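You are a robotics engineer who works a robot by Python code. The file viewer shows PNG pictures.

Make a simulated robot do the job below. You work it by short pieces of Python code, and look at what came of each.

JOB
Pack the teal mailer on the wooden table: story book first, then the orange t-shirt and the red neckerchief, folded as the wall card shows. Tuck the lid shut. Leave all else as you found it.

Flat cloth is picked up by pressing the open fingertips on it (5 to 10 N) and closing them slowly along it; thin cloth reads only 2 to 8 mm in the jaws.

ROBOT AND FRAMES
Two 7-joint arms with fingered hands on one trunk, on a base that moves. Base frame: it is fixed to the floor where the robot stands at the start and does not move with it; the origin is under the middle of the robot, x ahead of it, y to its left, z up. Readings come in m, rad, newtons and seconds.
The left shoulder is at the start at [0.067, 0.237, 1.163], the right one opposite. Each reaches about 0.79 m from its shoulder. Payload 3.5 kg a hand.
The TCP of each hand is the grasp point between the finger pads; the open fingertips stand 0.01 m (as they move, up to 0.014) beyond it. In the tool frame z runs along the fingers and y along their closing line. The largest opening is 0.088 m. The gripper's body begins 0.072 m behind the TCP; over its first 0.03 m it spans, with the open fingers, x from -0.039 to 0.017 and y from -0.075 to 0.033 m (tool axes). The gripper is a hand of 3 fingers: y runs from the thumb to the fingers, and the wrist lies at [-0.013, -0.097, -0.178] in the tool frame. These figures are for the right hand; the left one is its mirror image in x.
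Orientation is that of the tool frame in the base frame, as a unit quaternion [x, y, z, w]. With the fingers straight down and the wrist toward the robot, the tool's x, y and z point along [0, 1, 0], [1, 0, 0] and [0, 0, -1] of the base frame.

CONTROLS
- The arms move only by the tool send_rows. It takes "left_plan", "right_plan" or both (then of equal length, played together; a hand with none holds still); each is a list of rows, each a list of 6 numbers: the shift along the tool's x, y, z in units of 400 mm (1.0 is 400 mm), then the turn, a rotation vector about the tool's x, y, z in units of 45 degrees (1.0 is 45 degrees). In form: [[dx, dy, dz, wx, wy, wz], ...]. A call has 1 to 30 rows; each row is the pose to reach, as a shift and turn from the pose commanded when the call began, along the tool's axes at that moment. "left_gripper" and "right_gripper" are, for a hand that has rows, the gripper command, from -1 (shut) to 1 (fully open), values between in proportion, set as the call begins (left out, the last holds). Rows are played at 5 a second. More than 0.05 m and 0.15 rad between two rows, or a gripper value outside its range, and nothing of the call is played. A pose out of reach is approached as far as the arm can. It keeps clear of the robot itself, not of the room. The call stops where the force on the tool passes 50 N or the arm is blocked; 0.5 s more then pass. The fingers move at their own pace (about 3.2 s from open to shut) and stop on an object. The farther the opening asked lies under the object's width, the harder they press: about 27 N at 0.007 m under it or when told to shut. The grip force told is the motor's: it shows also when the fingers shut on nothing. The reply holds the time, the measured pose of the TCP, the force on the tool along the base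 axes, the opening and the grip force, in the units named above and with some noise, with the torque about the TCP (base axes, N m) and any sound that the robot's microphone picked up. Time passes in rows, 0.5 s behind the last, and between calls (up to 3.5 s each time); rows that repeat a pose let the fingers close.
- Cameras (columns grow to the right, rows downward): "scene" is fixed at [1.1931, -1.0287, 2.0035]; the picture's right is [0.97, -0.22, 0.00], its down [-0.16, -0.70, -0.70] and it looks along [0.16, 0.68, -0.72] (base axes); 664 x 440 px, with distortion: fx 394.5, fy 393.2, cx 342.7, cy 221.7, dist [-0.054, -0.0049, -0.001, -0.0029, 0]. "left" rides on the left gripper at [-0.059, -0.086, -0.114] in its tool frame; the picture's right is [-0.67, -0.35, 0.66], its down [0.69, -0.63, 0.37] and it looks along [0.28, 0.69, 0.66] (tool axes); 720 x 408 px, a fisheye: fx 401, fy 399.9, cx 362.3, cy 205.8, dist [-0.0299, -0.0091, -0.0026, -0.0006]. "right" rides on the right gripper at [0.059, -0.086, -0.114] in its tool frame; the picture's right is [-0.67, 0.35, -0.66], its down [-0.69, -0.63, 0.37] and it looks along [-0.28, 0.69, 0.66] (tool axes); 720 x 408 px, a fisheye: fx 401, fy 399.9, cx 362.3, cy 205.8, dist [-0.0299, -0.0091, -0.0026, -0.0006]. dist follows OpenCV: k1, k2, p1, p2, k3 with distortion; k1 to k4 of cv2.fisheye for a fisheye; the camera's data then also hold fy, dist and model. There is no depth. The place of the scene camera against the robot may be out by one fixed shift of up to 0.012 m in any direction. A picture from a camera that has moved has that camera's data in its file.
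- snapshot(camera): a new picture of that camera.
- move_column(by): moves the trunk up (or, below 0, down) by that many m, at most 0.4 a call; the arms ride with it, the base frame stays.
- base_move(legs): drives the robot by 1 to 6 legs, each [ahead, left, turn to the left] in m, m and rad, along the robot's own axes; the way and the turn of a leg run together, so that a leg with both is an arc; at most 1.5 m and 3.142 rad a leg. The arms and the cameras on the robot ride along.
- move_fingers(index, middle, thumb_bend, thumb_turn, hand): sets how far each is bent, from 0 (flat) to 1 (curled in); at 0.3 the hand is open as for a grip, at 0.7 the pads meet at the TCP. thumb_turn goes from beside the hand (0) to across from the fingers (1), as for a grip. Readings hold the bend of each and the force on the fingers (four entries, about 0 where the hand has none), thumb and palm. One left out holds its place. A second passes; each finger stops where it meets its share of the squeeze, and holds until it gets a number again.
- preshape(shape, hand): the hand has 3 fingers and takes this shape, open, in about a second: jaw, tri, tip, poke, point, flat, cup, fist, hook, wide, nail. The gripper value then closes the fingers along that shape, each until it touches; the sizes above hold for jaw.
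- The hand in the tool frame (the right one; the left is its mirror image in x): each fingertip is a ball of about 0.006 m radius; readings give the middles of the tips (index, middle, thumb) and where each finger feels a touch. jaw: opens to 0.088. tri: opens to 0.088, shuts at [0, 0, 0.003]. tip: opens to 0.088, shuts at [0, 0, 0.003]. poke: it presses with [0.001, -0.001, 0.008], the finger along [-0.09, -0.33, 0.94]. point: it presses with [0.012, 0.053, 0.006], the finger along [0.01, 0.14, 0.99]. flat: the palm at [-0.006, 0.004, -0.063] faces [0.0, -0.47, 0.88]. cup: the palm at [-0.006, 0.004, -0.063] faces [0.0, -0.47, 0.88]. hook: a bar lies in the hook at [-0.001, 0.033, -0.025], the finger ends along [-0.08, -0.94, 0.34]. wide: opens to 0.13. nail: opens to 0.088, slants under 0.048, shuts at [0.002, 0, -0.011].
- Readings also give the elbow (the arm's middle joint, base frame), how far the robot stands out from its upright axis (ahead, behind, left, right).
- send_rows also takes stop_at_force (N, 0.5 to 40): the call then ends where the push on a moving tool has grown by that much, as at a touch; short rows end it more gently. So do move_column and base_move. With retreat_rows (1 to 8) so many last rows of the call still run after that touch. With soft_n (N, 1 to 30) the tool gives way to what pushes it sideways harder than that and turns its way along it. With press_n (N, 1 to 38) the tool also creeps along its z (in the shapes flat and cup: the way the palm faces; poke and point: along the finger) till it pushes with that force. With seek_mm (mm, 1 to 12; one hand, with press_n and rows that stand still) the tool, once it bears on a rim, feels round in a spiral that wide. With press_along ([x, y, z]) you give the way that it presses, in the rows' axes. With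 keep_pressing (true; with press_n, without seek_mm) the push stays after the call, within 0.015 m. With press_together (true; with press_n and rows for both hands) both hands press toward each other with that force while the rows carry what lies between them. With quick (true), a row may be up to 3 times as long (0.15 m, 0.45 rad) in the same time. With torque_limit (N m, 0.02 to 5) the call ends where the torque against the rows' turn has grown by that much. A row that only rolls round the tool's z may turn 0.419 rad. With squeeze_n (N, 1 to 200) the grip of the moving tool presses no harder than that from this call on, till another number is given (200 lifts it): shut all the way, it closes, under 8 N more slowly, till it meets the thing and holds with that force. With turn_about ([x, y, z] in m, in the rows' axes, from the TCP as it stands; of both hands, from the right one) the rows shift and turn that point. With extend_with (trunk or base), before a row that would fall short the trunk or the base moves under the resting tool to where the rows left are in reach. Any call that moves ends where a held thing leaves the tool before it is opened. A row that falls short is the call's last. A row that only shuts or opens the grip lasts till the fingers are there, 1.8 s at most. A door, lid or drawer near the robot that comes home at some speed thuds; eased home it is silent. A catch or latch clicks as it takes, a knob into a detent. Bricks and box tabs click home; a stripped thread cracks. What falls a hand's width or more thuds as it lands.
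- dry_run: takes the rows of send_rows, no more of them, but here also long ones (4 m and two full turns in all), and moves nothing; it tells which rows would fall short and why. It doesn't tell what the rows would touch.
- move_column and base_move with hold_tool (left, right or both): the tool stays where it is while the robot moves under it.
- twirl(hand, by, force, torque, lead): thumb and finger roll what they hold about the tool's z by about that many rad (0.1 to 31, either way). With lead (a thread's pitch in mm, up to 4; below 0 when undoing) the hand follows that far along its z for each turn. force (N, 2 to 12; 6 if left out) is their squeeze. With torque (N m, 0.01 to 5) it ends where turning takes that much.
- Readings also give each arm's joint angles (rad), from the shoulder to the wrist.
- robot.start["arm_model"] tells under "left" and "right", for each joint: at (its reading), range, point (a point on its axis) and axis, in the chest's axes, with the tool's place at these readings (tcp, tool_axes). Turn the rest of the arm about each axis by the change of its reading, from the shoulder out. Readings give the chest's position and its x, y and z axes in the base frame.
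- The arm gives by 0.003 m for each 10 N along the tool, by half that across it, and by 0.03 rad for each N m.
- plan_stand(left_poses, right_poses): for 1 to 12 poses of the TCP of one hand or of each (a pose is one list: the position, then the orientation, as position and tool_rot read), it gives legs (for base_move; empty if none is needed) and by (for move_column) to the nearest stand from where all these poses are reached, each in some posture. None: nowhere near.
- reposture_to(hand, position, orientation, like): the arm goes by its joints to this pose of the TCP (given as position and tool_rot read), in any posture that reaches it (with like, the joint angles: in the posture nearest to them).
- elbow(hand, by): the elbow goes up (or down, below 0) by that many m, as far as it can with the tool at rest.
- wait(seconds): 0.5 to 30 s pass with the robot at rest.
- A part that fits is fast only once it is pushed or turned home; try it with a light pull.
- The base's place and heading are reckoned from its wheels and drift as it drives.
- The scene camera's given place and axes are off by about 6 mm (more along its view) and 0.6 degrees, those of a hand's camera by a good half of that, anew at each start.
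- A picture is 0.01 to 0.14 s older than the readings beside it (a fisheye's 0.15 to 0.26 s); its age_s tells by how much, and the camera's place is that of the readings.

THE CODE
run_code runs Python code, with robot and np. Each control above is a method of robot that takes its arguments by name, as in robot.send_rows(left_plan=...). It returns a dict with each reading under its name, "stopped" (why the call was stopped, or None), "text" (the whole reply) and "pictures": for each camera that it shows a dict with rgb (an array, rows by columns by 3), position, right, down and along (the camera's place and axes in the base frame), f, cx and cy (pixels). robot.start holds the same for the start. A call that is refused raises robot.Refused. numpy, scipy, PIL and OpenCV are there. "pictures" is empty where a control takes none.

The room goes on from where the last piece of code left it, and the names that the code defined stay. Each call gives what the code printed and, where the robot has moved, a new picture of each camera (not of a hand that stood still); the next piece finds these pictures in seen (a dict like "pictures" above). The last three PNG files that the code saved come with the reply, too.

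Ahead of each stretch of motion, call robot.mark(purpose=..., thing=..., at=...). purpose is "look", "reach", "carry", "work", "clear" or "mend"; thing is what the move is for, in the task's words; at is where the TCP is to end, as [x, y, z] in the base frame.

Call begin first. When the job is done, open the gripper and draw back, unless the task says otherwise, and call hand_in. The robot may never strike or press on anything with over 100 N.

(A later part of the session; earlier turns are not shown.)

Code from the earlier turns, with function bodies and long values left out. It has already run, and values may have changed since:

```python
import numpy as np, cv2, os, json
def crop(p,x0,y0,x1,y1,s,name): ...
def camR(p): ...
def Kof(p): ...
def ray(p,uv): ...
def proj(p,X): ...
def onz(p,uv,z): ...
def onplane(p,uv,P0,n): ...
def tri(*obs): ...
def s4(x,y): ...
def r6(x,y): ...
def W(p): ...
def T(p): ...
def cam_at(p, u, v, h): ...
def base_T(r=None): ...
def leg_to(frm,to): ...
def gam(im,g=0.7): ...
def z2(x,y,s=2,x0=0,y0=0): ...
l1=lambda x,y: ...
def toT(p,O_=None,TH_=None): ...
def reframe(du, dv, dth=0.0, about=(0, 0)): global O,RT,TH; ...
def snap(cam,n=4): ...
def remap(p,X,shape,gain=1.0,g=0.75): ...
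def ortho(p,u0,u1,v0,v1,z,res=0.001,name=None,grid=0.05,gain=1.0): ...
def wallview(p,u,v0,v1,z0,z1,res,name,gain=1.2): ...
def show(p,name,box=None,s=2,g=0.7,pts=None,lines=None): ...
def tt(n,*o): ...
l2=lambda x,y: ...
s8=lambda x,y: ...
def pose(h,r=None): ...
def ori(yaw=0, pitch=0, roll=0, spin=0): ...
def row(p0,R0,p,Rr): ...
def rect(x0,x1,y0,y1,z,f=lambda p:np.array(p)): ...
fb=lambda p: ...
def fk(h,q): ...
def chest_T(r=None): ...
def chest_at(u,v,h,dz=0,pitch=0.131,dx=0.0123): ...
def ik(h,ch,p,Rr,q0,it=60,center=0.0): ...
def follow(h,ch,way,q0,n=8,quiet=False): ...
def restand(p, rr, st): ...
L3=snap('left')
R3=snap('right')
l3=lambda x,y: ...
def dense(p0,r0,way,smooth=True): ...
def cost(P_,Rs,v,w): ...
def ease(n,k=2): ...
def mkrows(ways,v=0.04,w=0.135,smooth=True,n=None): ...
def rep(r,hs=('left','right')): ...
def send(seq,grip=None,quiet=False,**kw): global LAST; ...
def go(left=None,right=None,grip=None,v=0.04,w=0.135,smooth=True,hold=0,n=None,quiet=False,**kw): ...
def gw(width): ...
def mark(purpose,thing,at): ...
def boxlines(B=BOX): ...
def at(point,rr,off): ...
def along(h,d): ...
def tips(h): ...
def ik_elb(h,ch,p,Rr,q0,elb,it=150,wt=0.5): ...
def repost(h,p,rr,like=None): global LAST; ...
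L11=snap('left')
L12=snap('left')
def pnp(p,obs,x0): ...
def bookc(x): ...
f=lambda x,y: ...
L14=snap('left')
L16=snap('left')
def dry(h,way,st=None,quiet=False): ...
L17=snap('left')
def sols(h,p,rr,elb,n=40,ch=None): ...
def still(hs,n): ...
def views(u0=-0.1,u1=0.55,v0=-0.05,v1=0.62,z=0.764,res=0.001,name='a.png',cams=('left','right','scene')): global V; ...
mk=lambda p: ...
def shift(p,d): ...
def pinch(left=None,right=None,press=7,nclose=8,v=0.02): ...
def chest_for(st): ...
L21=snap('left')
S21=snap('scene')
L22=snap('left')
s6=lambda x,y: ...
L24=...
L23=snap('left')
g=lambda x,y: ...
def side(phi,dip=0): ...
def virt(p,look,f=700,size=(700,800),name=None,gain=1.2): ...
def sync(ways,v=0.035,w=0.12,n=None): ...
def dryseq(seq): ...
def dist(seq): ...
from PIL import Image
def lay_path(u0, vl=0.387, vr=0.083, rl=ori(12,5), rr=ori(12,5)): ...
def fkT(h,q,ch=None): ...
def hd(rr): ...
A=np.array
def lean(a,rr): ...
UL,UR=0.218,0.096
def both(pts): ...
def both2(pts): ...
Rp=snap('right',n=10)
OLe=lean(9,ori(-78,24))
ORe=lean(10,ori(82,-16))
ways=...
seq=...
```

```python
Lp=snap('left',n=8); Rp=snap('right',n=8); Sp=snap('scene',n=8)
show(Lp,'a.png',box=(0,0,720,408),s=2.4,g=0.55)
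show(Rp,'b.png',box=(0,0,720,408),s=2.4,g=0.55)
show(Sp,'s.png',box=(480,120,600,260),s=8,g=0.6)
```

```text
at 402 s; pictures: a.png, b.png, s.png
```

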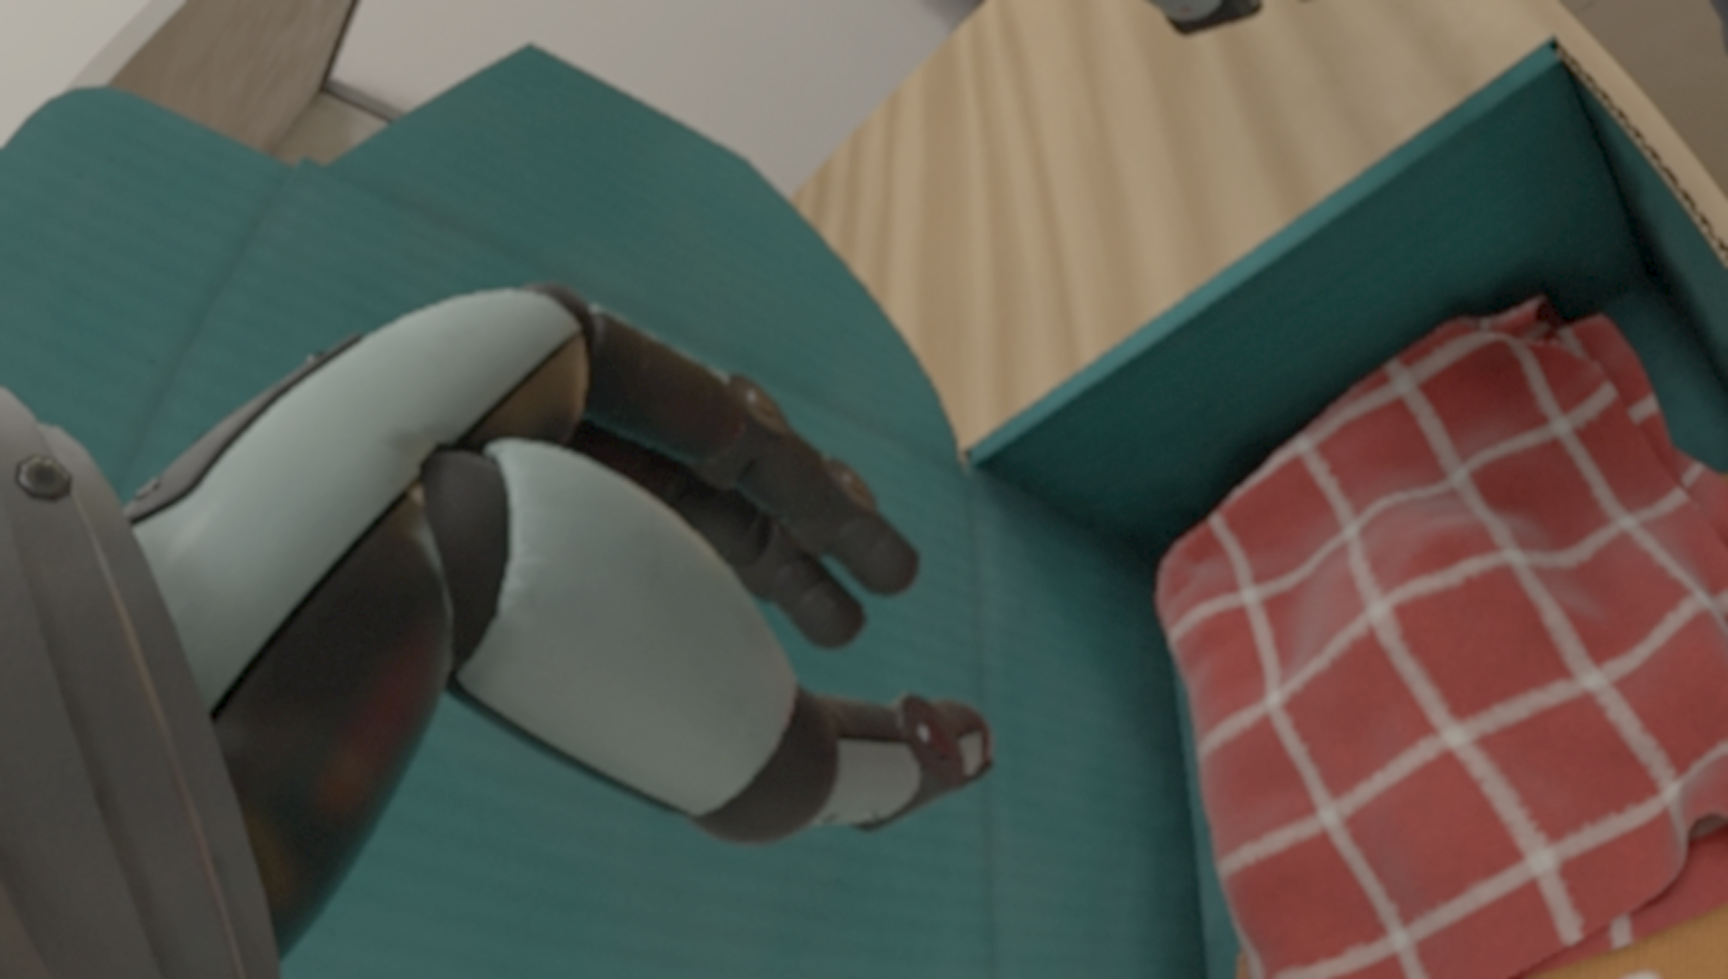

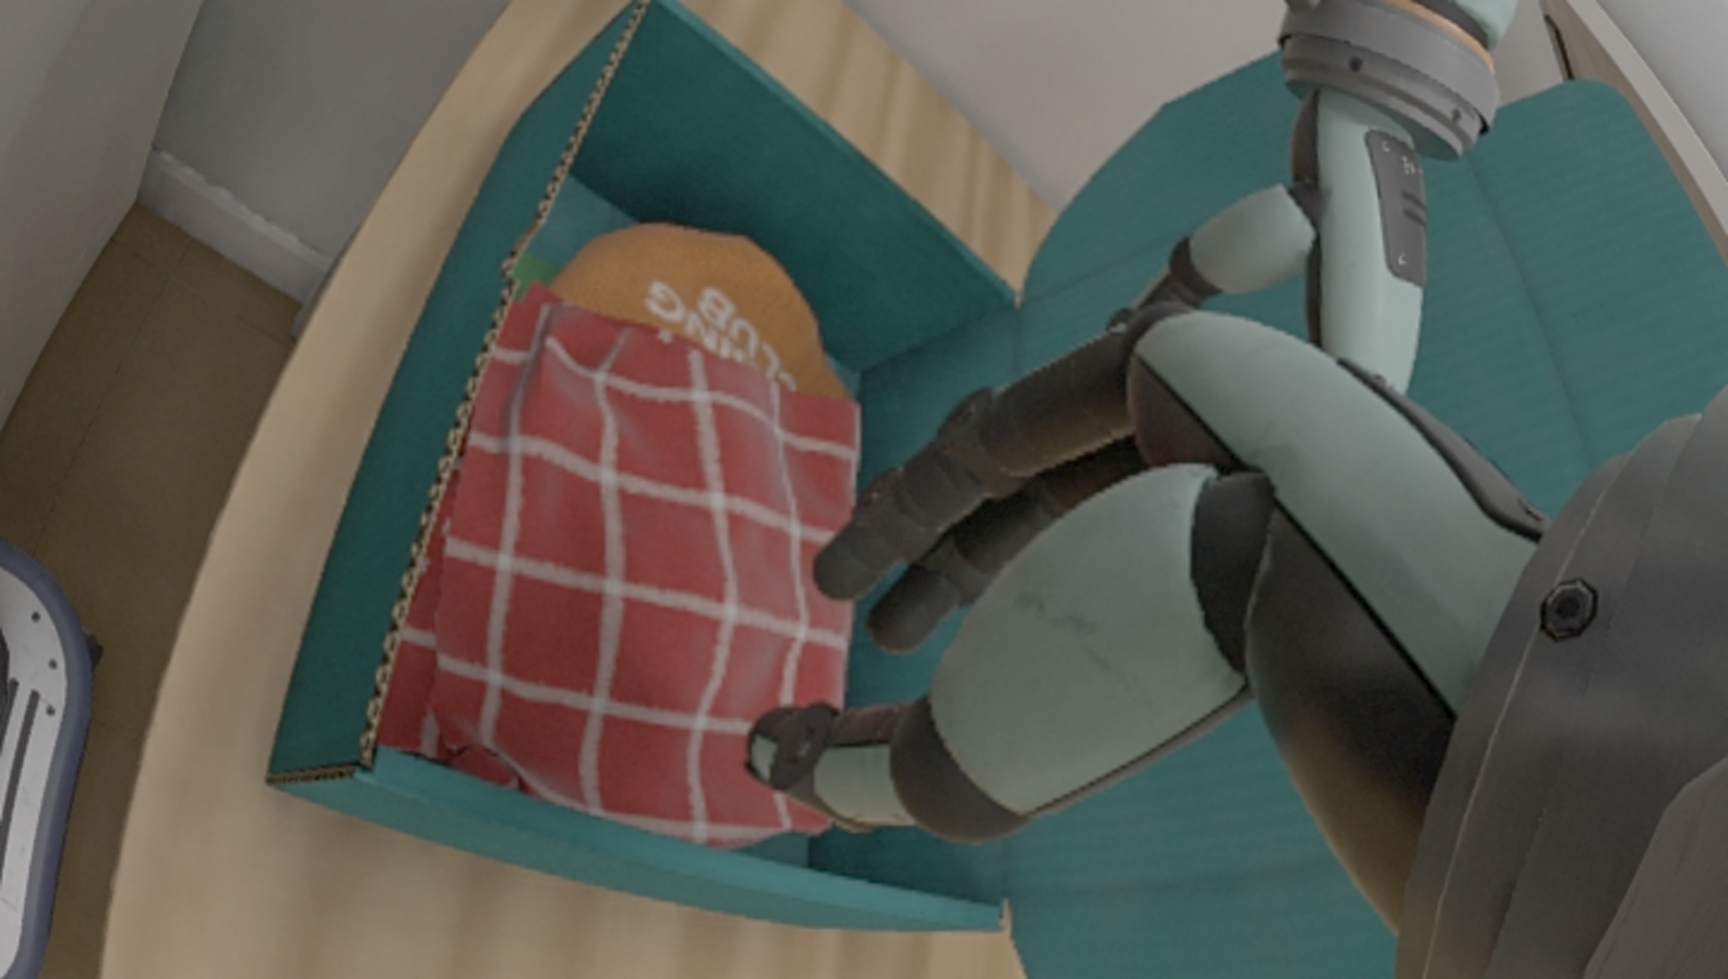

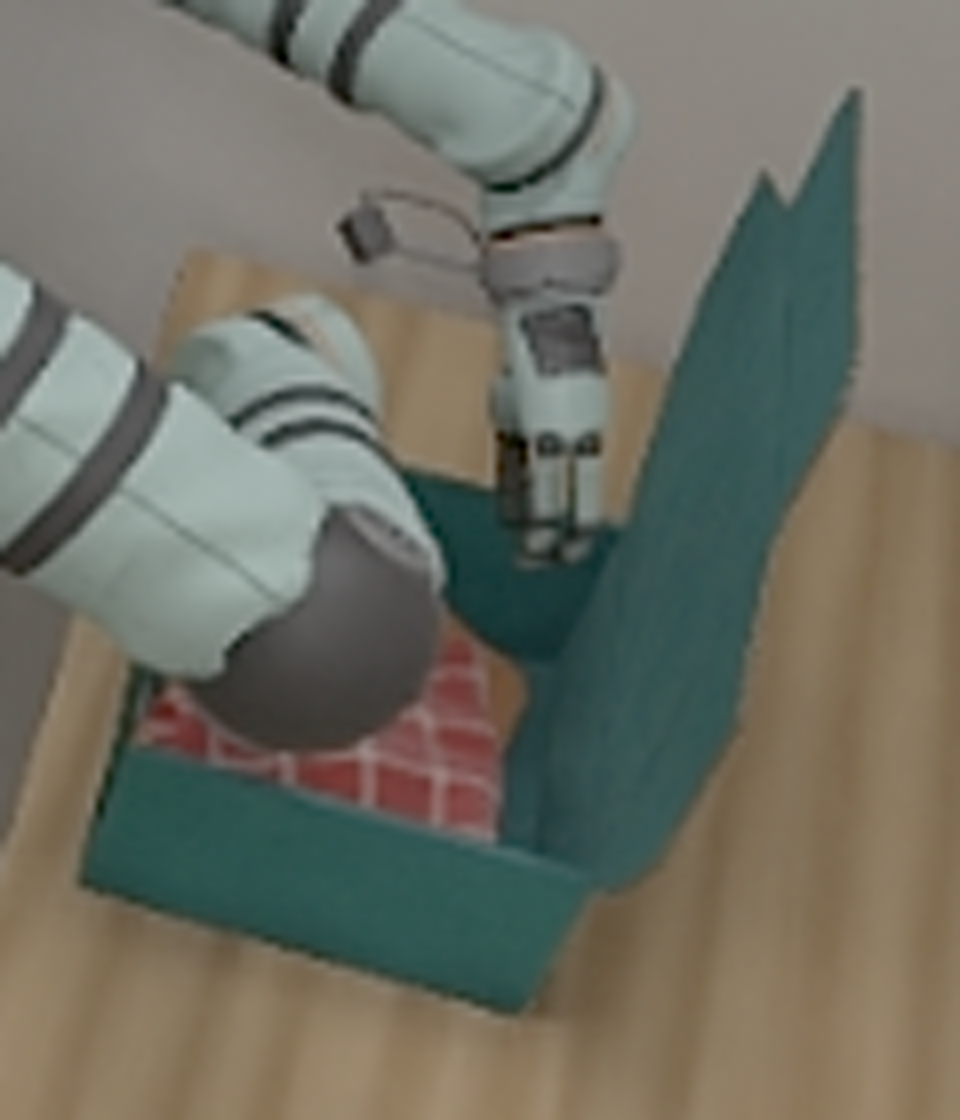

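```python
L_=lambda x,y:(Lp,(x/2.4-0.3,y/2.4-0.3)); R_=lambda x,y:(Rp,(x/2.4-0.3,y/2.4-0.3)); S_=lambda x,y:(Sp,(480+x/8-0.44,120+y/8-0.44))
tt('rim back right inner',L_(975,470),R_(1000,903))
tt('rim back right outer',L_(968,452),R_(1000,927))
tt('rim front right',L_(1553,42),R_(358,775))
tt('stripeX centre/3',L_(1405,378),R_(592,812))
tt('stripeX 7/3',L_(1512,555),R_(612,583))
tt('stripeX 6/2',L_(1355,530),R_(705,718))
tt('wingR top',L_(530,44),S_(738,725))
tt('wingR mid',L_(748,160),S_(660,872))
for nm,(pic,uv) in {'wingR top':L_(530,44),'wingR mid':L_(748,160),'wing root top':L_(330,167),'lid corner':L_(302,158),'flap root':L_(292,165),'flap corner':L_(95,88),'crease':L_(700,365),'hinge':L_(985,600),'Lwing mid':R_(1163,104),'Lhinge':R_(1018,305),'Lflap':R_(1600,82),'flapcrease':R_(1540,310)}.items():
    print(nm,np.round(onplane(pic,uv,A([0.27,0,0]),A([1,0,0])),4))
for nm,(pic,uv),vv in [('Lwing top',S_(765,172),0.93),('Lflap top',S_(856,90),0.825),('Rwing top',S_(738,725),0.476),('Rflap',S_(855,370),0.575),('hingeR',S_(597,890),0.558)]:
    print(nm,np.round(onplane(pic,uv,A([0,vv-0.006,0]),A([0,1,0])),4))
```

```text
rim back right inner [0.2679 0.5718 0.8685] [[0.1, 0.0], [0.1, 0.0]]
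rim back right outer [0.2702 0.5631 0.8683] [[0.8, 0.1], [0.7, 0.2]]
rim front right [0.0456 0.5585 0.8692] [[-2.3, 0.2], [-2.5, -2.2]]
stripeX centre/3 [0.1399 0.5787 0.8076] [[-0.4, -0.0], [-0.3, -0.2]]
stripeX 7/3 [0.1262 0.65   0.8143] [[-0.5, -0.0], [-0.4, -0.3]]
stripeX 6/2 [0.1705 0.6201 0.8135] [[-2.3, -0.3], [-1.8, -1.1]]
wingR top [0.2794 0.468  1.0515] [[2.2, -0.7], [0.5, -0.3]]
wingR mid [0.2811 0.4645 0.9595] [[2.0, -0.8], [0.5, -0.2]]
wingR top [[0.27   0.4843 1.0527]]
wingR mid [[0.27   0.4837 0.9663]]
wing root top [[0.27   0.574  1.0849]]
lid corner [[0.27   0.5752 1.0932]]
flap root [[0.27   0.5789 1.0944]]
flap corner [[0.27   0.5827 1.1604]]
crease [[0.27   0.5815 0.9693]]
hinge [[0.27   0.6176 0.8648]]
Lwing mid [[0.27   0.9421 0.9573]]
Lhinge [[0.27   0.8459 0.8644]]
Lflap [[0.27   0.8336 1.1603]]
flapcrease [[0.27   0.7392 1.089 ]]
Lwing top [[0.2709 0.924  1.0596]]
Lflap top [[0.2732 0.819  1.1733]]
Rwing top [[0.279 0.47  1.048]]
Rflap [[0.2746 0.569  1.176 ]]
hingeR [[0.281  0.552  0.8603]]
at 402 s; pictures: none, as the robot has not moved
```

```python
pics={k:v for k,v in globals().items() if isinstance(v,dict) and 'rgb' in v and 'position' in v}
for k,v in pics.items(): print(k,v['rgb'].shape,np.round(v['position'],2))
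print(onz(*R_(518,258),0.775),onz(*R_(558,270),0.775))
```

```text
S0 (440, 664, 3) [ 1.19 -1.03  2.  ]
R0 (408, 720, 3) [ 0.45 -0.09  1.04]
S0a (440, 664, 3) [ 1.19 -1.03  2.  ]
R0a (408, 720, 3) [ 0.45 -0.09  1.04]
L0 (408, 720, 3) [0.42 0.19 1.09]
R1 (408, 720, 3) [ 1.26 -0.18  1.04]
L1 (408, 720, 3) [1.29 0.1  1.09]
S1 (440, 664, 3) [-0.04 -0.76  2.  ]
b (700, 900, 3) [0.04 0.12 0.95]
S2 (440, 664, 3) [-0.04 -0.76  2.  ]
SC (440, 664, 3) [-0.04 -0.76  2.  ]
R2t (408, 720, 3) [-0.03  0.27  1.04]
L2t (408, 720, 3) [-0.13  0.53  1.09]
L3 (408, 720, 3) [-0.13  0.53  1.19]
R3 (408, 720, 3) [-0.03  0.27  1.14]
L4 (408, 720, 3) [0.02 0.95 1.16]
R4 (408, 720, 3) [0.2  0.4  1.14]
L5 (408, 720, 3) [0.16 1.11 1.02]
L6 (408, 720, 3) [0.17 1.11 0.94]
L7 (408, 720, 3) [0.13 1.1  0.94]
L8 (408, 720, 3) [0.17 0.99 0.95]
L9 (408, 720, 3) [0.09 0.98 0.91]
S9 (440, 664, 3) [-0.04 -0.76  2.  ]
L10 (408, 720, 3) [-0.09  1.03  1.  ]
L11 (408, 720, 3) [-0.15  1.    0.93]
L12 (408, 720, 3) [-0.09  1.01  0.97]
S12 (440, 664, 3) [-0.04 -0.76  2.  ]
L13 (408, 720, 3) [0.06 1.04 1.15]
L14 (408, 720, 3) [0.18 0.79 1.09]
L15 (408, 720, 3) [0.15 0.81 0.99]
L16 (408, 720, 3) [0.19 0.74 0.92]
L17 (408, 720, 3) [0.15 0.63 1.12]
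L18 (408, 720, 3) [-0.01  0.32  0.99]
R18 (408, 720, 3) [0.05 0.1  1.06]
L19 (408, 720, 3) [0.03 0.31 0.93]
R19 (408, 720, 3) [0.11 0.13 0.94]
a (700, 900, 3) [0.15 0.27 0.94]
L4s (408, 720, 3) [0.03 0.97 1.16]
R4s (408, 720, 3) [0.2  0.41 1.14]
L20 (408, 720, 3) [0.12 0.34 0.88]
R21 (408, 720, 3) [ 0.16 -0.07  0.97]
S21 (440, 664, 3) [-0.04 -0.76  2.  ]
L21 (408, 720, 3) [0.1  0.49 1.1 ]
L22 (408, 720, 3) [0.1  0.87 0.93]
S22 (440, 664, 3) [-0.04 -0.76  2.  ]
L23 (408, 720, 3) [0.08 0.75 1.06]
S23 (440, 664, 3) [-0.04 -0.76  2.  ]
L24 (408, 720, 3) [0.06 0.72 0.91]
S24 (440, 664, 3) [-0.04 -0.76  2.  ]
L25 (408, 720, 3) [0.22 1.02 0.93]
L26 (408, 720, 3) [0.   1.01 1.43]
R26 (408, 720, 3) [0.17 0.14 1.15]
Ra (408, 720, 3) [-0.03  0.16  1.11]
Sa (440, 664, 3) [-0.04 -0.76  2.  ]
Rb_ (408, 720, 3) [-0.03  0.16  1.11]
La (408, 720, 3) [0.16 0.28 1.45]
va (700, 800, 3) [-0.03  0.16  1.11]
vb (800, 700, 3) [-0.03  0.16  1.11]
vs (750, 800, 3) [-0.04 -0.76  2.  ]
Rc (408, 720, 3) [-0.03  0.39  1.17]
Sc (440, 664, 3) [-0.04 -0.76  2.  ]
vc (750, 800, 3) [-0.03  0.39  1.17]
Rd (408, 720, 3) [0.07 0.42 1.15]
Sd (440, 664, 3) [-0.04 -0.76  2.  ]
vd (600, 600, 3) [0.07 0.42 1.15]
vs2 (600, 600, 3) [-0.04 -0.76  2.  ]
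Re (408, 720, 3) [0.06 0.42 1.15]
ve (600, 600, 3) [0.06 0.42 1.15]
Rf (408, 720, 3) [0.08 0.08 1.29]
Lf (408, 720, 3) [0.09 0.3  1.27]
Sf (440, 664, 3) [-0.04 -0.76  2.  ]
pic (440, 664, 3) [-0.04 -0.76  2.  ]
Rp (408, 720, 3) [-0.01  0.53  1.06]
Lp (408, 720, 3) [0.09 0.75 1.05]
Sp (440, 664, 3) [-0.04 -0.76  2.  ]
[[0.0683 0.7738 0.775 ]] [[0.0861 0.78   0.775 ]]
at 402 s; pictures: none, as the robot has not moved
```

View /workdir/runs/start0

```text
420M	/workdir/runs/start0
1.1M	/workdir/runs/start0/a.png
1.2M	/workdir/runs/start0/b.png
392K	/workdir/runs/start0/c.png
1.1M	/workdir/runs/start0/h.png
4.0K	/workdir/runs/start0/now.json
327M	/workdir/runs/start0/pics
4.0K	/workdir/runs/start0/pics/000_left.json
288K	/workdir/runs/start0/pics/000_left.png
4.0K	/workdir/runs/start0/pics/000_right.json
348K	/workdir/runs/start0/pics/000_right.png
4.0K	/workdir/runs/start0/pics/000_scene.json
368K	/workdir/runs/start0/pics/000_scene.png
4.0K	/workdir/runs/start0/pics/001_left.json
288K	/workdir/runs/start0/pics/001_left.png
4.0K	/workdir/runs/start0/pics/001_right.json
352K	/workdir/runs/start0/pics/001_right.png
4.0K	/workdir/runs/start0/pics/001_scene.json
368K	/workdir/runs/start0/pics/001_scene.png
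4.0K	/workdir/runs/start0/pics/002_scene.json
368K	/workdir/runs/start0/pics/002_scene.png
4.0K	/workdir/runs/start0/pics/003_scene.json
368K	/workdir/runs/start0/pics/003_scene.png
4.0K	/workdir/runs/start0/pics/004_scene.json
368K	/workdir/runs/start0/pics/004_scene.png
4.0K	/workdir/runs/start0/pics/005_scene.json
368K	/workdir/runs/start0/pics/005_scene.png
4.0K	/workdir/runs/start0/pics/006_scene.json
368K	/workdir/runs/start0/pics/006_scene.png
4.0K	/workdir/runs/start0/pics/007_scene.json
368K	/workdir/runs/start0/pics/007_scene.png
4.0K	/workdir/runs/start0/pics/008_right.json
352K	/workdir/runs/start0/pics/008_right.png
4.0K	/workdir/runs/start0/pics/009_right.json
348K	/workdir/runs/start0/pics/009_right.png
4.0K	/workdir/runs/start0/pics/010_right.json
348K	/workdir/runs/start0/pics/010_right.png
4.0K	/workdir/runs/start0/pics/011_right.json
352K	/workdir/runs/start0/pics/011_right.png
4.0K	/workdir/runs/start0/pics/012_right.json
348K	/workdir/runs/start0/pics/012_right.png
4.0K	/workdir/runs/start0/pics/013_right.json
348K	/workdir/runs/start0/pics/013_right.png
4.0K	/workdir/runs/start0/pics/014_right.json
352K	/workdir/runs/start0/pics/014_right.png
4.0K	/workdir/runs/start0/pics/015_right.json
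352K	/workdir/runs/start0/pics/015_right.png
4.0K	/workdir/runs/start0/pics/017_left.json
288K	/workdir/runs/start0/pics/017_left.png
4.0K	/workdir/runs/start0/pics/017_right.json
356K	/workdir/runs/start0/pics/017_right.png
4.0K	/workdir/runs/start0/pics/017_scene.json
368K	/workdir/runs/start0/pics/017_scene.png
4.0K	/workdir/runs/start0/pics/019_left.json
304K	/workdir/runs/start0/pics/019_left.png
4.0K	/workdir/runs/start0/pics/019_right.json
376K	/workdir/runs/start0/pics/019_right.png
4.0K	/workdir/runs/start0/pics/019_scene.json
368K	/workdir/runs/start0/pics/019_scene.png
4.0K	/workdir/runs/start0/pics/020_right.json
380K	/workdir/runs/start0/pics/020_right.png
4.0K	/workdir/runs/start0/pics/021_right.json
384K	/workdir/runs/start0/pics/021_right.png
4.0K	/workdir/runs/start0/pics/022_right.json
384K	/workdir/runs/start0/pics/022_right.png
4.0K	/workdir/runs/start0/pics/023_right.json
380K	/workdir/runs/start0/pics/023_right.png
4.0K	/workdir/runs/start0/pics/024_right.json
380K	/workdir/runs/start0/pics/024_right.png
4.0K	/workdir/runs/start0/pics/025_left.json
300K	/workdir/runs/start0/pics/025_left.png
4.0K	/workdir/runs/start0/pics/026_left.json
296K	/workdir/runs/start0/pics/026_left.png
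4.0K	/workdir/runs/start0/pics/027_left.json
296K	/workdir/runs/start0/pics/027_left.png
4.0K	/workdir/runs/start0/pics/028_left.json
300K	/workdir/runs/start0/pics/028_left.png
4.0K	/workdir/runs/start0/pics/029_left.json
300K	/workdir/runs/start0/pics/029_left.png
4.0K	/workdir/runs/start0/pics/030_scene.json
368K	/workdir/runs/start0/pics/030_scene.png
4.0K	/workdir/runs/start0/pics/031_scene.json
368K	/workdir/runs/start0/pics/031_scene.png
4.0K	/workdir/runs/start0/pics/032_scene.json
368K	/workdir/runs/start0/pics/032_scene.png
4.0K	/workdir/runs/start0/pics/033_scene.json
368K	/workdir/runs/start0/pics/033_scene.png
4.0K	/workdir/runs/start0/pics/034_scene.json
368K	/workdir/runs/start0/pics/034_scene.png
4.0K	/workdir/runs/start0/pics/040_left.json
300K	/workdir/runs/start0/pics/040_left.png
4.0K	/workdir/runs/start0/pics/040_right.json
380K	/workdir/runs/start0/pics/040_right.png
4.0K	/workdir/runs/start0/pics/040_scene.json
368K	/workdir/runs/start0/pics/040_scene.png
4.0K	/workdir/runs/start0/pics/041_scene.json
368K	/workdir/runs/start0/pics/041_scene.png
4.0K	/workdir/runs/start0/pics/042_scene.json
368K	/workdir/runs/start0/pics/042_scene.png
4.0K	/workdir/runs/start0/pics/043_scene.json
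368K	/workdir/runs/start0/pics/043_scene.png
4.0K	/workdir/runs/start0/pics/044_scene.json
368K	/workdir/runs/start0/pics/044_scene.png
4.0K	/workdir/runs/start0/pics/047_left.json
304K	/workdir/runs/start0/pics/047_left.png
4.0K	/workdir/runs/start0/pics/047_right.json
376K	/workdir/runs/start0/pics/047_right.png
4.0K	/workdir/runs/start0/pics/047_scene.json
368K	/workdir/runs/start0/pics/047_scene.png
4.0K	/workdir/runs/start0/pics/048_left.json
300K	/workdir/runs/start0/pics/048_left.png
4.0K	/workdir/runs/start0/pics/049_left.json
300K	/workdir/runs/start0/pics/049_left.png
4.0K	/workdir/runs/start0/pics/050_left.json
300K	/workdir/runs/start0/pics/050_left.png
4.0K	/workdir/runs/start0/pics/051_left.json
300K	/workdir/runs/start0/pics/051_left.png
4.0K	/workdir/runs/start0/pics/052_right.json
380K	/workdir/runs/start0/pics/052_right.png
4.0K	/workdir/runs/start0/pics/053_right.json
376K	/workdir/runs/start0/pics/053_right.png
4.0K	/workdir/runs/start0/pics/054_right.json
372K	/workdir/runs/start0/pics/054_right.png
4.0K	/workdir/runs/start0/pics/055_right.json
376K	/workdir/runs/start0/pics/055_right.png
4.0K	/workdir/runs/start0/pics/058_left.json
304K	/workdir/runs/start0/pics/058_left.png
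4.0K	/workdir/runs/start0/pics/058_right.json
376K	/workdir/runs/start0/pics/058_right.png
4.0K	/workdir/runs/start0/pics/058_scene.json
368K	/workdir/runs/start0/pics/058_scene.png
4.0K	/workdir/runs/start0/pics/059_left.json
304K	/workdir/runs/start0/pics/059_left.png
4.0K	/workdir/runs/start0/pics/060_left.json
308K	/workdir/runs/start0/pics/060_left.png
4.0K	/workdir/runs/start0/pics/061_left.json
308K	/workdir/runs/start0/pics/061_left.png
4.0K	/workdir/runs/start0/pics/062_left.json
308K	/workdir/runs/start0/pics/062_left.png
4.0K	/workdir/runs/start0/pics/063_right.json
380K	/workdir/runs/start0/pics/063_right.png
4.0K	/workdir/runs/start0/pics/064_right.json
376K	/workdir/runs/start0/pics/064_right.png
4.0K	/workdir/runs/start0/pics/065_right.json
380K	/workdir/runs/start0/pics/065_right.png
4.0K	/workdir/runs/start0/pics/066_right.json
380K	/workdir/runs/start0/pics/066_right.png
4.0K	/workdir/runs/start0/pics/069_left.json
304K	/workdir/runs/start0/pics/069_left.png
4.0K	/workdir/runs/start0/pics/070_left.json
304K	/workdir/runs/start0/pics/070_left.png
4.0K	/workdir/runs/start0/pics/071_left.json
304K	/workdir/runs/start0/pics/071_left.png
4.0K	/workdir/runs/start0/pics/072_left.json
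304K	/workdir/runs/start0/pics/072_left.png
4.0K	/workdir/runs/start0/pics/073_left.json
304K	/workdir/runs/start0/pics/073_left.png
4.0K	/workdir/runs/start0/pics/073_right.json
380K	/workdir/runs/start0/pics/073_right.png
4.0K	/workdir/runs/start0/pics/073_scene.json
368K	/workdir/runs/start0/pics/073_scene.png
4.0K	/workdir/runs/start0/pics/076_left.json
308K	/workdir/runs/start0/pics/076_left.png
4.0K	/workdir/runs/start0/pics/076_right.json
376K	/workdir/runs/start0/pics/076_right.png
4.0K	/workdir/runs/start0/pics/076_scene.json
368K	/workdir/runs/start0/pics/076_scene.png
4.0K	/workdir/runs/start0/pics/077_left.json
308K	/workdir/runs/start0/pics/077_left.png
4.0K	/workdir/runs/start0/pics/078_left.json
304K	/workdir/runs/start0/pics/078_left.png
4.0K	/workdir/runs/start0/pics/079_left.json
308K	/workdir/runs/start0/pics/079_left.png
4.0K	/workdir/runs/start0/pics/080_left.json
308K	/workdir/runs/start0/pics/080_left.png
4.0K	/workdir/runs/start0/pics/082_left.json
296K	/workdir/runs/start0/pics/082_left.png
4.0K	/workdir/runs/start0/pics/083_left.json
< truncated lines 179-1733 >
4.0K	/workdir/runs/start0/pics/909_scene.json
372K	/workdir/runs/start0/pics/909_scene.png
4.0K	/workdir/runs/start0/pics/912_left.json
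308K	/workdir/runs/start0/pics/912_left.png
4.0K	/workdir/runs/start0/pics/912_right.json
364K	/workdir/runs/start0/pics/912_right.png
4.0K	/workdir/runs/start0/pics/912_scene.json
372K	/workdir/runs/start0/pics/912_scene.png
4.0K	/workdir/runs/start0/pics/916_left.json
308K	/workdir/runs/start0/pics/916_left.png
4.0K	/workdir/runs/start0/pics/917_left.json
304K	/workdir/runs/start0/pics/917_left.png
4.0K	/workdir/runs/start0/pics/918_left.json
304K	/workdir/runs/start0/pics/918_left.png
4.0K	/workdir/runs/start0/pics/919_left.json
304K	/workdir/runs/start0/pics/919_left.png
4.0K	/workdir/runs/start0/pics/920_right.json
372K	/workdir/runs/start0/pics/920_right.png
4.0K	/workdir/runs/start0/pics/921_right.json
372K	/workdir/runs/start0/pics/921_right.png
4.0K	/workdir/runs/start0/pics/922_right.json
376K	/workdir/runs/start0/pics/922_right.png
4.0K	/workdir/runs/start0/pics/923_right.json
372K	/workdir/runs/start0/pics/923_right.png
4.0K	/workdir/runs/start0/pics/924_scene.json
372K	/workdir/runs/start0/pics/924_scene.png
4.0K	/workdir/runs/start0/pics/925_scene.json
372K	/workdir/runs/start0/pics/925_scene.png
4.0K	/workdir/runs/start0/pics/926_scene.json
372K	/workdir/runs/start0/pics/926_scene.png
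4.0K	/workdir/runs/start0/pics/927_scene.json
372K	/workdir/runs/start0/pics/927_scene.png
4.0K	/workdir/runs/start0/pics/928_left.json
308K	/workdir/runs/start0/pics/928_left.png
4.0K	/workdir/runs/start0/pics/928_right.json
372K	/workdir/runs/start0/pics/928_right.png
4.0K	/workdir/runs/start0/pics/928_scene.json
372K	/workdir/runs/start0/pics/928_scene.png
4.0K	/workdir/runs/start0/pics/930_left.json
308K	/workdir/runs/start0/pics/930_left.png
4.0K	/workdir/runs/start0/pics/931_left.json
312K	/workdir/runs/start0/pics/931_left.png
4.0K	/workdir/runs/start0/pics/932_left.json
308K	/workdir/runs/start0/pics/932_left.png
4.0K	/workdir/runs/start0/pics/933_left.json
304K	/workdir/runs/start0/pics/933_left.png
4.0K	/workdir/runs/start0/pics/934_right.json
376K	/workdir/runs/start0/pics/934_right.png
4.0K	/workdir/runs/start0/pics/935_right.json
372K	/workdir/runs/start0/pics/935_right.png
4.0K	/workdir/runs/start0/pics/936_right.json
372K	/workdir/runs/start0/pics/936_right.png
4.0K	/workdir/runs/start0/pics/937_right.json
376K	/workdir/runs/start0/pics/937_right.png
4.0K	/workdir/runs/start0/pics/938_right.json
372K	/workdir/runs/start0/pics/938_right.png
4.0K	/workdir/runs/start0/pics/939_right.json
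376K	/workdir/runs/start0/pics/939_right.png
4.0K	/workdir/runs/start0/pics/940_scene.json
368K	/workdir/runs/start0/pics/940_scene.png
4.0K	/workdir/runs/start0/pics/941_scene.json
368K	/workdir/runs/start0/pics/941_scene.png
4.0K	/workdir/runs/start0/pics/942_scene.json
368K	/workdir/runs/start0/pics/942_scene.png
4.0K	/workdir/runs/start0/pics/943_scene.json
368K	/workdir/runs/start0/pics/943_scene.png
4.0K	/workdir/runs/start0/pics/944_left.json
308K	/workdir/runs/start0/pics/944_left.png
4.0K	/workdir/runs/start0/pics/944_right.json
376K	/workdir/runs/start0/pics/944_right.png
4.0K	/workdir/runs/start0/pics/944_scene.json
368K	/workdir/runs/start0/pics/944_scene.png
4.0K	/workdir/runs/start0/pics/946_left.json
308K	/workdir/runs/start0/pics/946_left.png
4.0K	/workdir/runs/start0/pics/946_right.json
376K	/workdir/runs/start0/pics/946_right.png
4.0K	/workdir/runs/start0/pics/946_scene.json
368K	/workdir/runs/start0/pics/946_scene.png
4.0K	/workdir/runs/start0/pics/953_left.json
312K	/workdir/runs/start0/pics/953_left.png
4.0K	/workdir/runs/start0/pics/953_right.json
372K	/workdir/runs/start0/pics/953_right.png
4.0K	/workdir/runs/start0/pics/953_scene.json
368K	/workdir/runs/start0/pics/953_scene.png
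4.0K	/workdir/runs/start0/pics/956_left.json
304K	/workdir/runs/start0/pics/956_left.png
4.0K	/workdir/runs/start0/pics/956_right.json
376K	/workdir/runs/start0/pics/956_right.png
4.0K	/workdir/runs/start0/pics/956_scene.json
368K	/workdir/runs/start0/pics/956_scene.png
4.0K	/workdir/runs/start0/pics/959_left.json
308K	/workdir/runs/start0/pics/959_left.png
4.0K	/workdir/runs/start0/pics/960_left.json
304K	/workdir/runs/start0/pics/960_left.png
4.0K	/workdir/runs/start0/pics/961_left.json
308K	/workdir/runs/start0/pics/961_left.png
4.0K	/workdir/runs/start0/pics/962_left.json
308K	/workdir/runs/start0/pics/962_left.png
4.0K	/workdir/runs/start0/pics/963_right.json
360K	/workdir/runs/start0/pics/963_right.png
4.0K	/workdir/runs/start0/pics/964_right.json
360K	/workdir/runs/start0/pics/964_right.png
4.0K	/workdir/runs/start0/pics/965_right.json
360K	/workdir/runs/start0/pics/965_right.png
4.0K	/workdir/runs/start0/pics/966_right.json
364K	/workdir/runs/start0/pics/966_right.png
4.0K	/workdir/runs/start0/pics/967_scene.json
368K	/workdir/runs/start0/pics/967_scene.png
4.0K	/workdir/runs/start0/pics/968_scene.json
368K	/workdir/runs/start0/pics/968_scene.png
4.0K	/workdir/runs/start0/pics/969_scene.json
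364K	/workdir/runs/start0/pics/969_scene.png
4.0K	/workdir/runs/start0/pics/970_scene.json
368K	/workdir/runs/start0/pics/970_scene.png
4.0K	/workdir/runs/start0/pics/971_left.json
308K	/workdir/runs/start0/pics/971_left.png
4.0K	/workdir/runs/start0/pics/971_right.json
360K	/workdir/runs/start0/pics/971_right.png
4.0K	/workdir/runs/start0/pics/971_scene.json
368K	/workdir/runs/start0/pics/971_scene.png
4.0K	/workdir/runs/start0/pics/974_left.json
304K	/workdir/runs/start0/pics/974_left.png
4.0K	/workdir/runs/start0/pics/975_left.json
300K	/workdir/runs/start0/pics/975_left.png
4.0K	/workdir/runs/start0/pics/976_left.json
300K	/workdir/runs/start0/pics/976_left.png
4.0K	/workdir/runs/start0/pics/977_left.json
300K	/workdir/runs/start0/pics/977_left.png
4.0K	/workdir/runs/start0/pics/978_right.json
368K	/workdir/runs/start0/pics/978_right.png
4.0K	/workdir/runs/start0/pics/979_right.json
364K	/workdir/runs/start0/pics/979_right.png
4.0K	/workdir/runs/start0/pics/980_right.json
372K	/workdir/runs/start0/pics/980_right.png
4.0K	/workdir/runs/start0/pics/981_right.json
364K	/workdir/runs/start0/pics/981_right.png
4.0K	/workdir/runs/start0/pics/982_scene.json
364K	/workdir/runs/start0/pics/982_scene.png
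4.0K	/workdir/runs/start0/pics/983_scene.json
364K	/workdir/runs/start0/pics/983_scene.png
4.0K	/workdir/runs/start0/pics/984_scene.json
364K	/workdir/runs/start0/pics/984_scene.png
4.0K	/workdir/runs/start0/pics/985_scene.json
364K	/workdir/runs/start0/pics/985_scene.png
4.0K	/workdir/runs/start0/pics/986_left.json
300K	/workdir/runs/start0/pics/986_left.png
4.0K	/workdir/runs/start0/pics/986_right.json
368K	/workdir/runs/start0/pics/986_right.png
4.0K	/workdir/runs/start0/pics/986_scene.json
364K	/workdir/runs/start0/pics/986_scene.png
4.0K	/workdir/runs/start0/pics/987_right.json
368K	/workdir/runs/start0/pics/987_right.png
4.0K	/workdir/runs/start0/pics/988_right.json
368K	/workdir/runs/start0/pics/988_right.png
4.0K	/workdir/runs/start0/pics/989_right.json
368K	/workdir/runs/start0/pics/989_right.png
4.0K	/workdir/runs/start0/pics/990_right.json
364K	/workdir/runs/start0/pics/990_right.png
4.0K	/workdir/runs/start0/pics/991_right.json
372K	/workdir/runs/start0/pics/991_right.png
4.0K	/workdir/runs/start0/pics/992_right.json
368K	/workdir/runs/start0/pics/992_right.png
4.0K	/workdir/runs/start0/pics/993_right.json
372K	/workdir/runs/start0/pics/993_right.png
4.0K	/workdir/runs/start0/pics/994_right.json
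368K	/workdir/runs/start0/pics/994_right.png
4.0K	/workdir/runs/start0/pics/995_right.json
368K	/workdir/runs/start0/pics/995_right.png
4.0K	/workdir/runs/start0/pics/996_right.json
368K	/workdir/runs/start0/pics/996_right.png
4.0K	/workdir/runs/start0/pics/999_left.json
300K	/workdir/runs/start0/pics/999_left.png
4.0K	/workdir/runs/start0/pics/999_right.json
372K	/workdir/runs/start0/pics/999_right.png
4.0K	/workdir/runs/start0/pics/999_scene.json
364K	/workdir/runs/start0/pics/999_scene.png
0	/workdir/runs/start0/printed.txt
524K	/workdir/runs/start0/s.png
```

```python
ims=[]
for p_ in (L21,L17,S21):
    o=ortho(p_,0.0,0.32,0.50,0.90,0.775,res=0.0007,name='t.png',gain=2.0); ims.append(np.array(Image.open('t.png'))[...,:3])
Image.fromarray(np.hstack(ims)).save('a.png')
ims=[]
for p_ in (L23,L24,L22):
    o=ortho(p_,0.0,0.32,0.50,0.90,0.775,res=0.0007,name='t.png',gain=2.0); ims.append(np.array(Image.open('t.png'))[...,:3])
Image.fromarray(np.hstack(ims)).save('b.png')
```

```text
at 402 s; pictures: a.png, t.png, b.png
```

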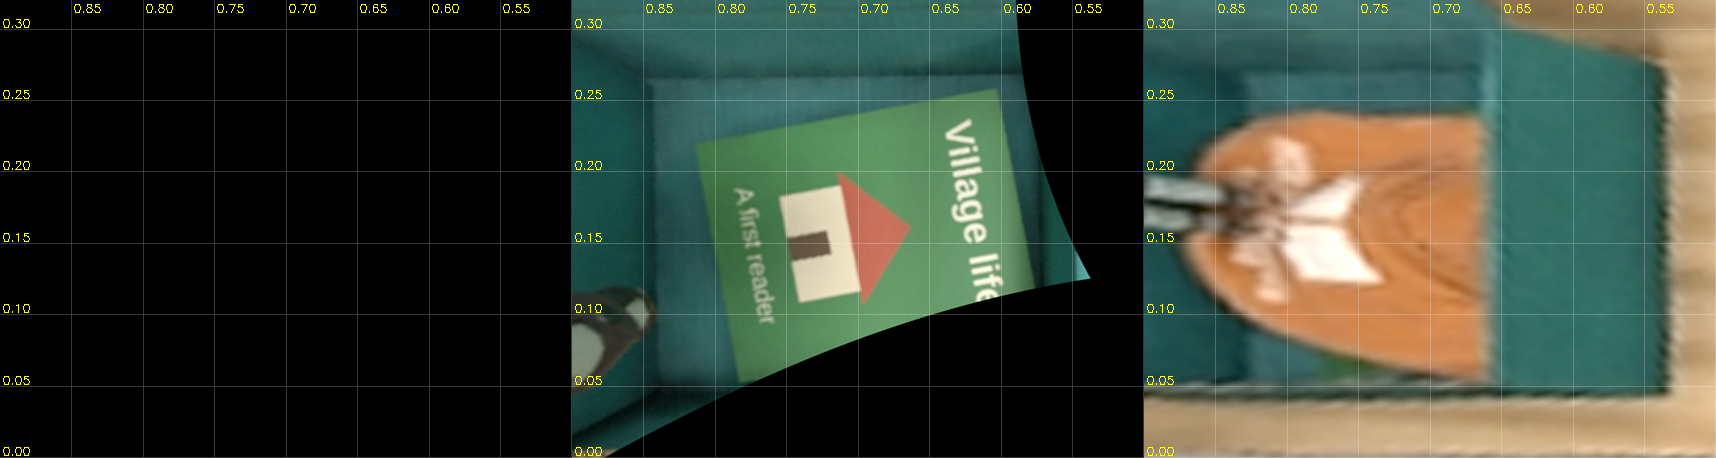

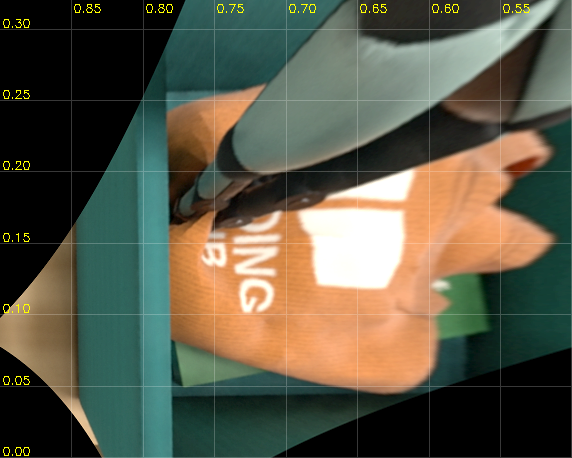

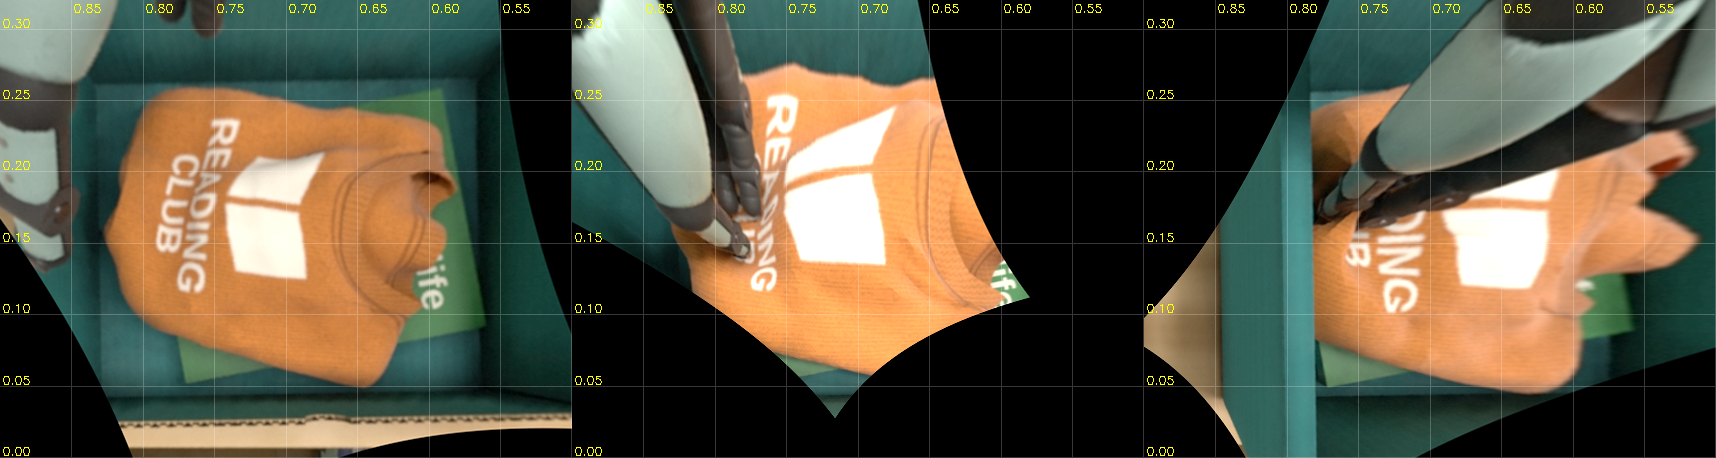

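```python
import cv2
def uplane(p,u,v0,v1,z0,z1,res=0.0005,gain=2.0,grid=0.05):
    vs=np.arange(v1,v0,-res); zs=np.arange(z1,z0,-res)
    Vv,Zz=np.meshgrid(vs,zs); X=np.stack([np.full_like(Vv,u),Vv,Zz],-1).reshape(-1,3)
    uv=proj(p,X).reshape(Vv.shape+(2,)).astype(np.float32)
    front=((X-p['position'])@p['along']).reshape(Vv.shape)>0.01
    im=cv2.remap(p['rgb'].astype(np.uint8),uv[...,0],uv[...,1],cv2.INTER_CUBIC)
    im=np.clip(im.astype(float)*gain,0,255).astype(np.uint8); im[~front]=0
    im=np.ascontiguousarray(im)
    for v in np.arange(np.ceil(v0/grid)*grid,v1,grid):
        x=int((v1-v)/res); cv2.line(im,(x,0),(x,12),(255,255,0),1); cv2.putText(im,'%.2f'%v,(x+2,22),0,0.4,(255,255,0))
    for z in np.arange(np.ceil(z0/grid)*grid,z1,grid):
        y=int((z1-z)/res); cv2.line(im,(0,y),(12,y),(255,255,0),1); cv2.putText(im,'%.2f'%z,(14,y+4),0,0.4,(255,255,0))
    return im
ims=[uplane(p_,0.273,0.44,0.98,0.84,1.2,res=0.0006) for p_ in (L3,R3,L23,Lp)]
Image.fromarray(np.vstack([np.hstack(ims[:2]),np.hstack(ims[2:])])).save('a.png')
Image.fromarray(np.vstack([np.hstack([gam(L11['rgb']),gam(L12['rgb'])]),np.hstack([gam(L14['rgb']),gam(L16['rgb'])])]).astype(np.uint8)).save('b.png')
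```

```text
at 402 s; pictures: a.png, b.png
```

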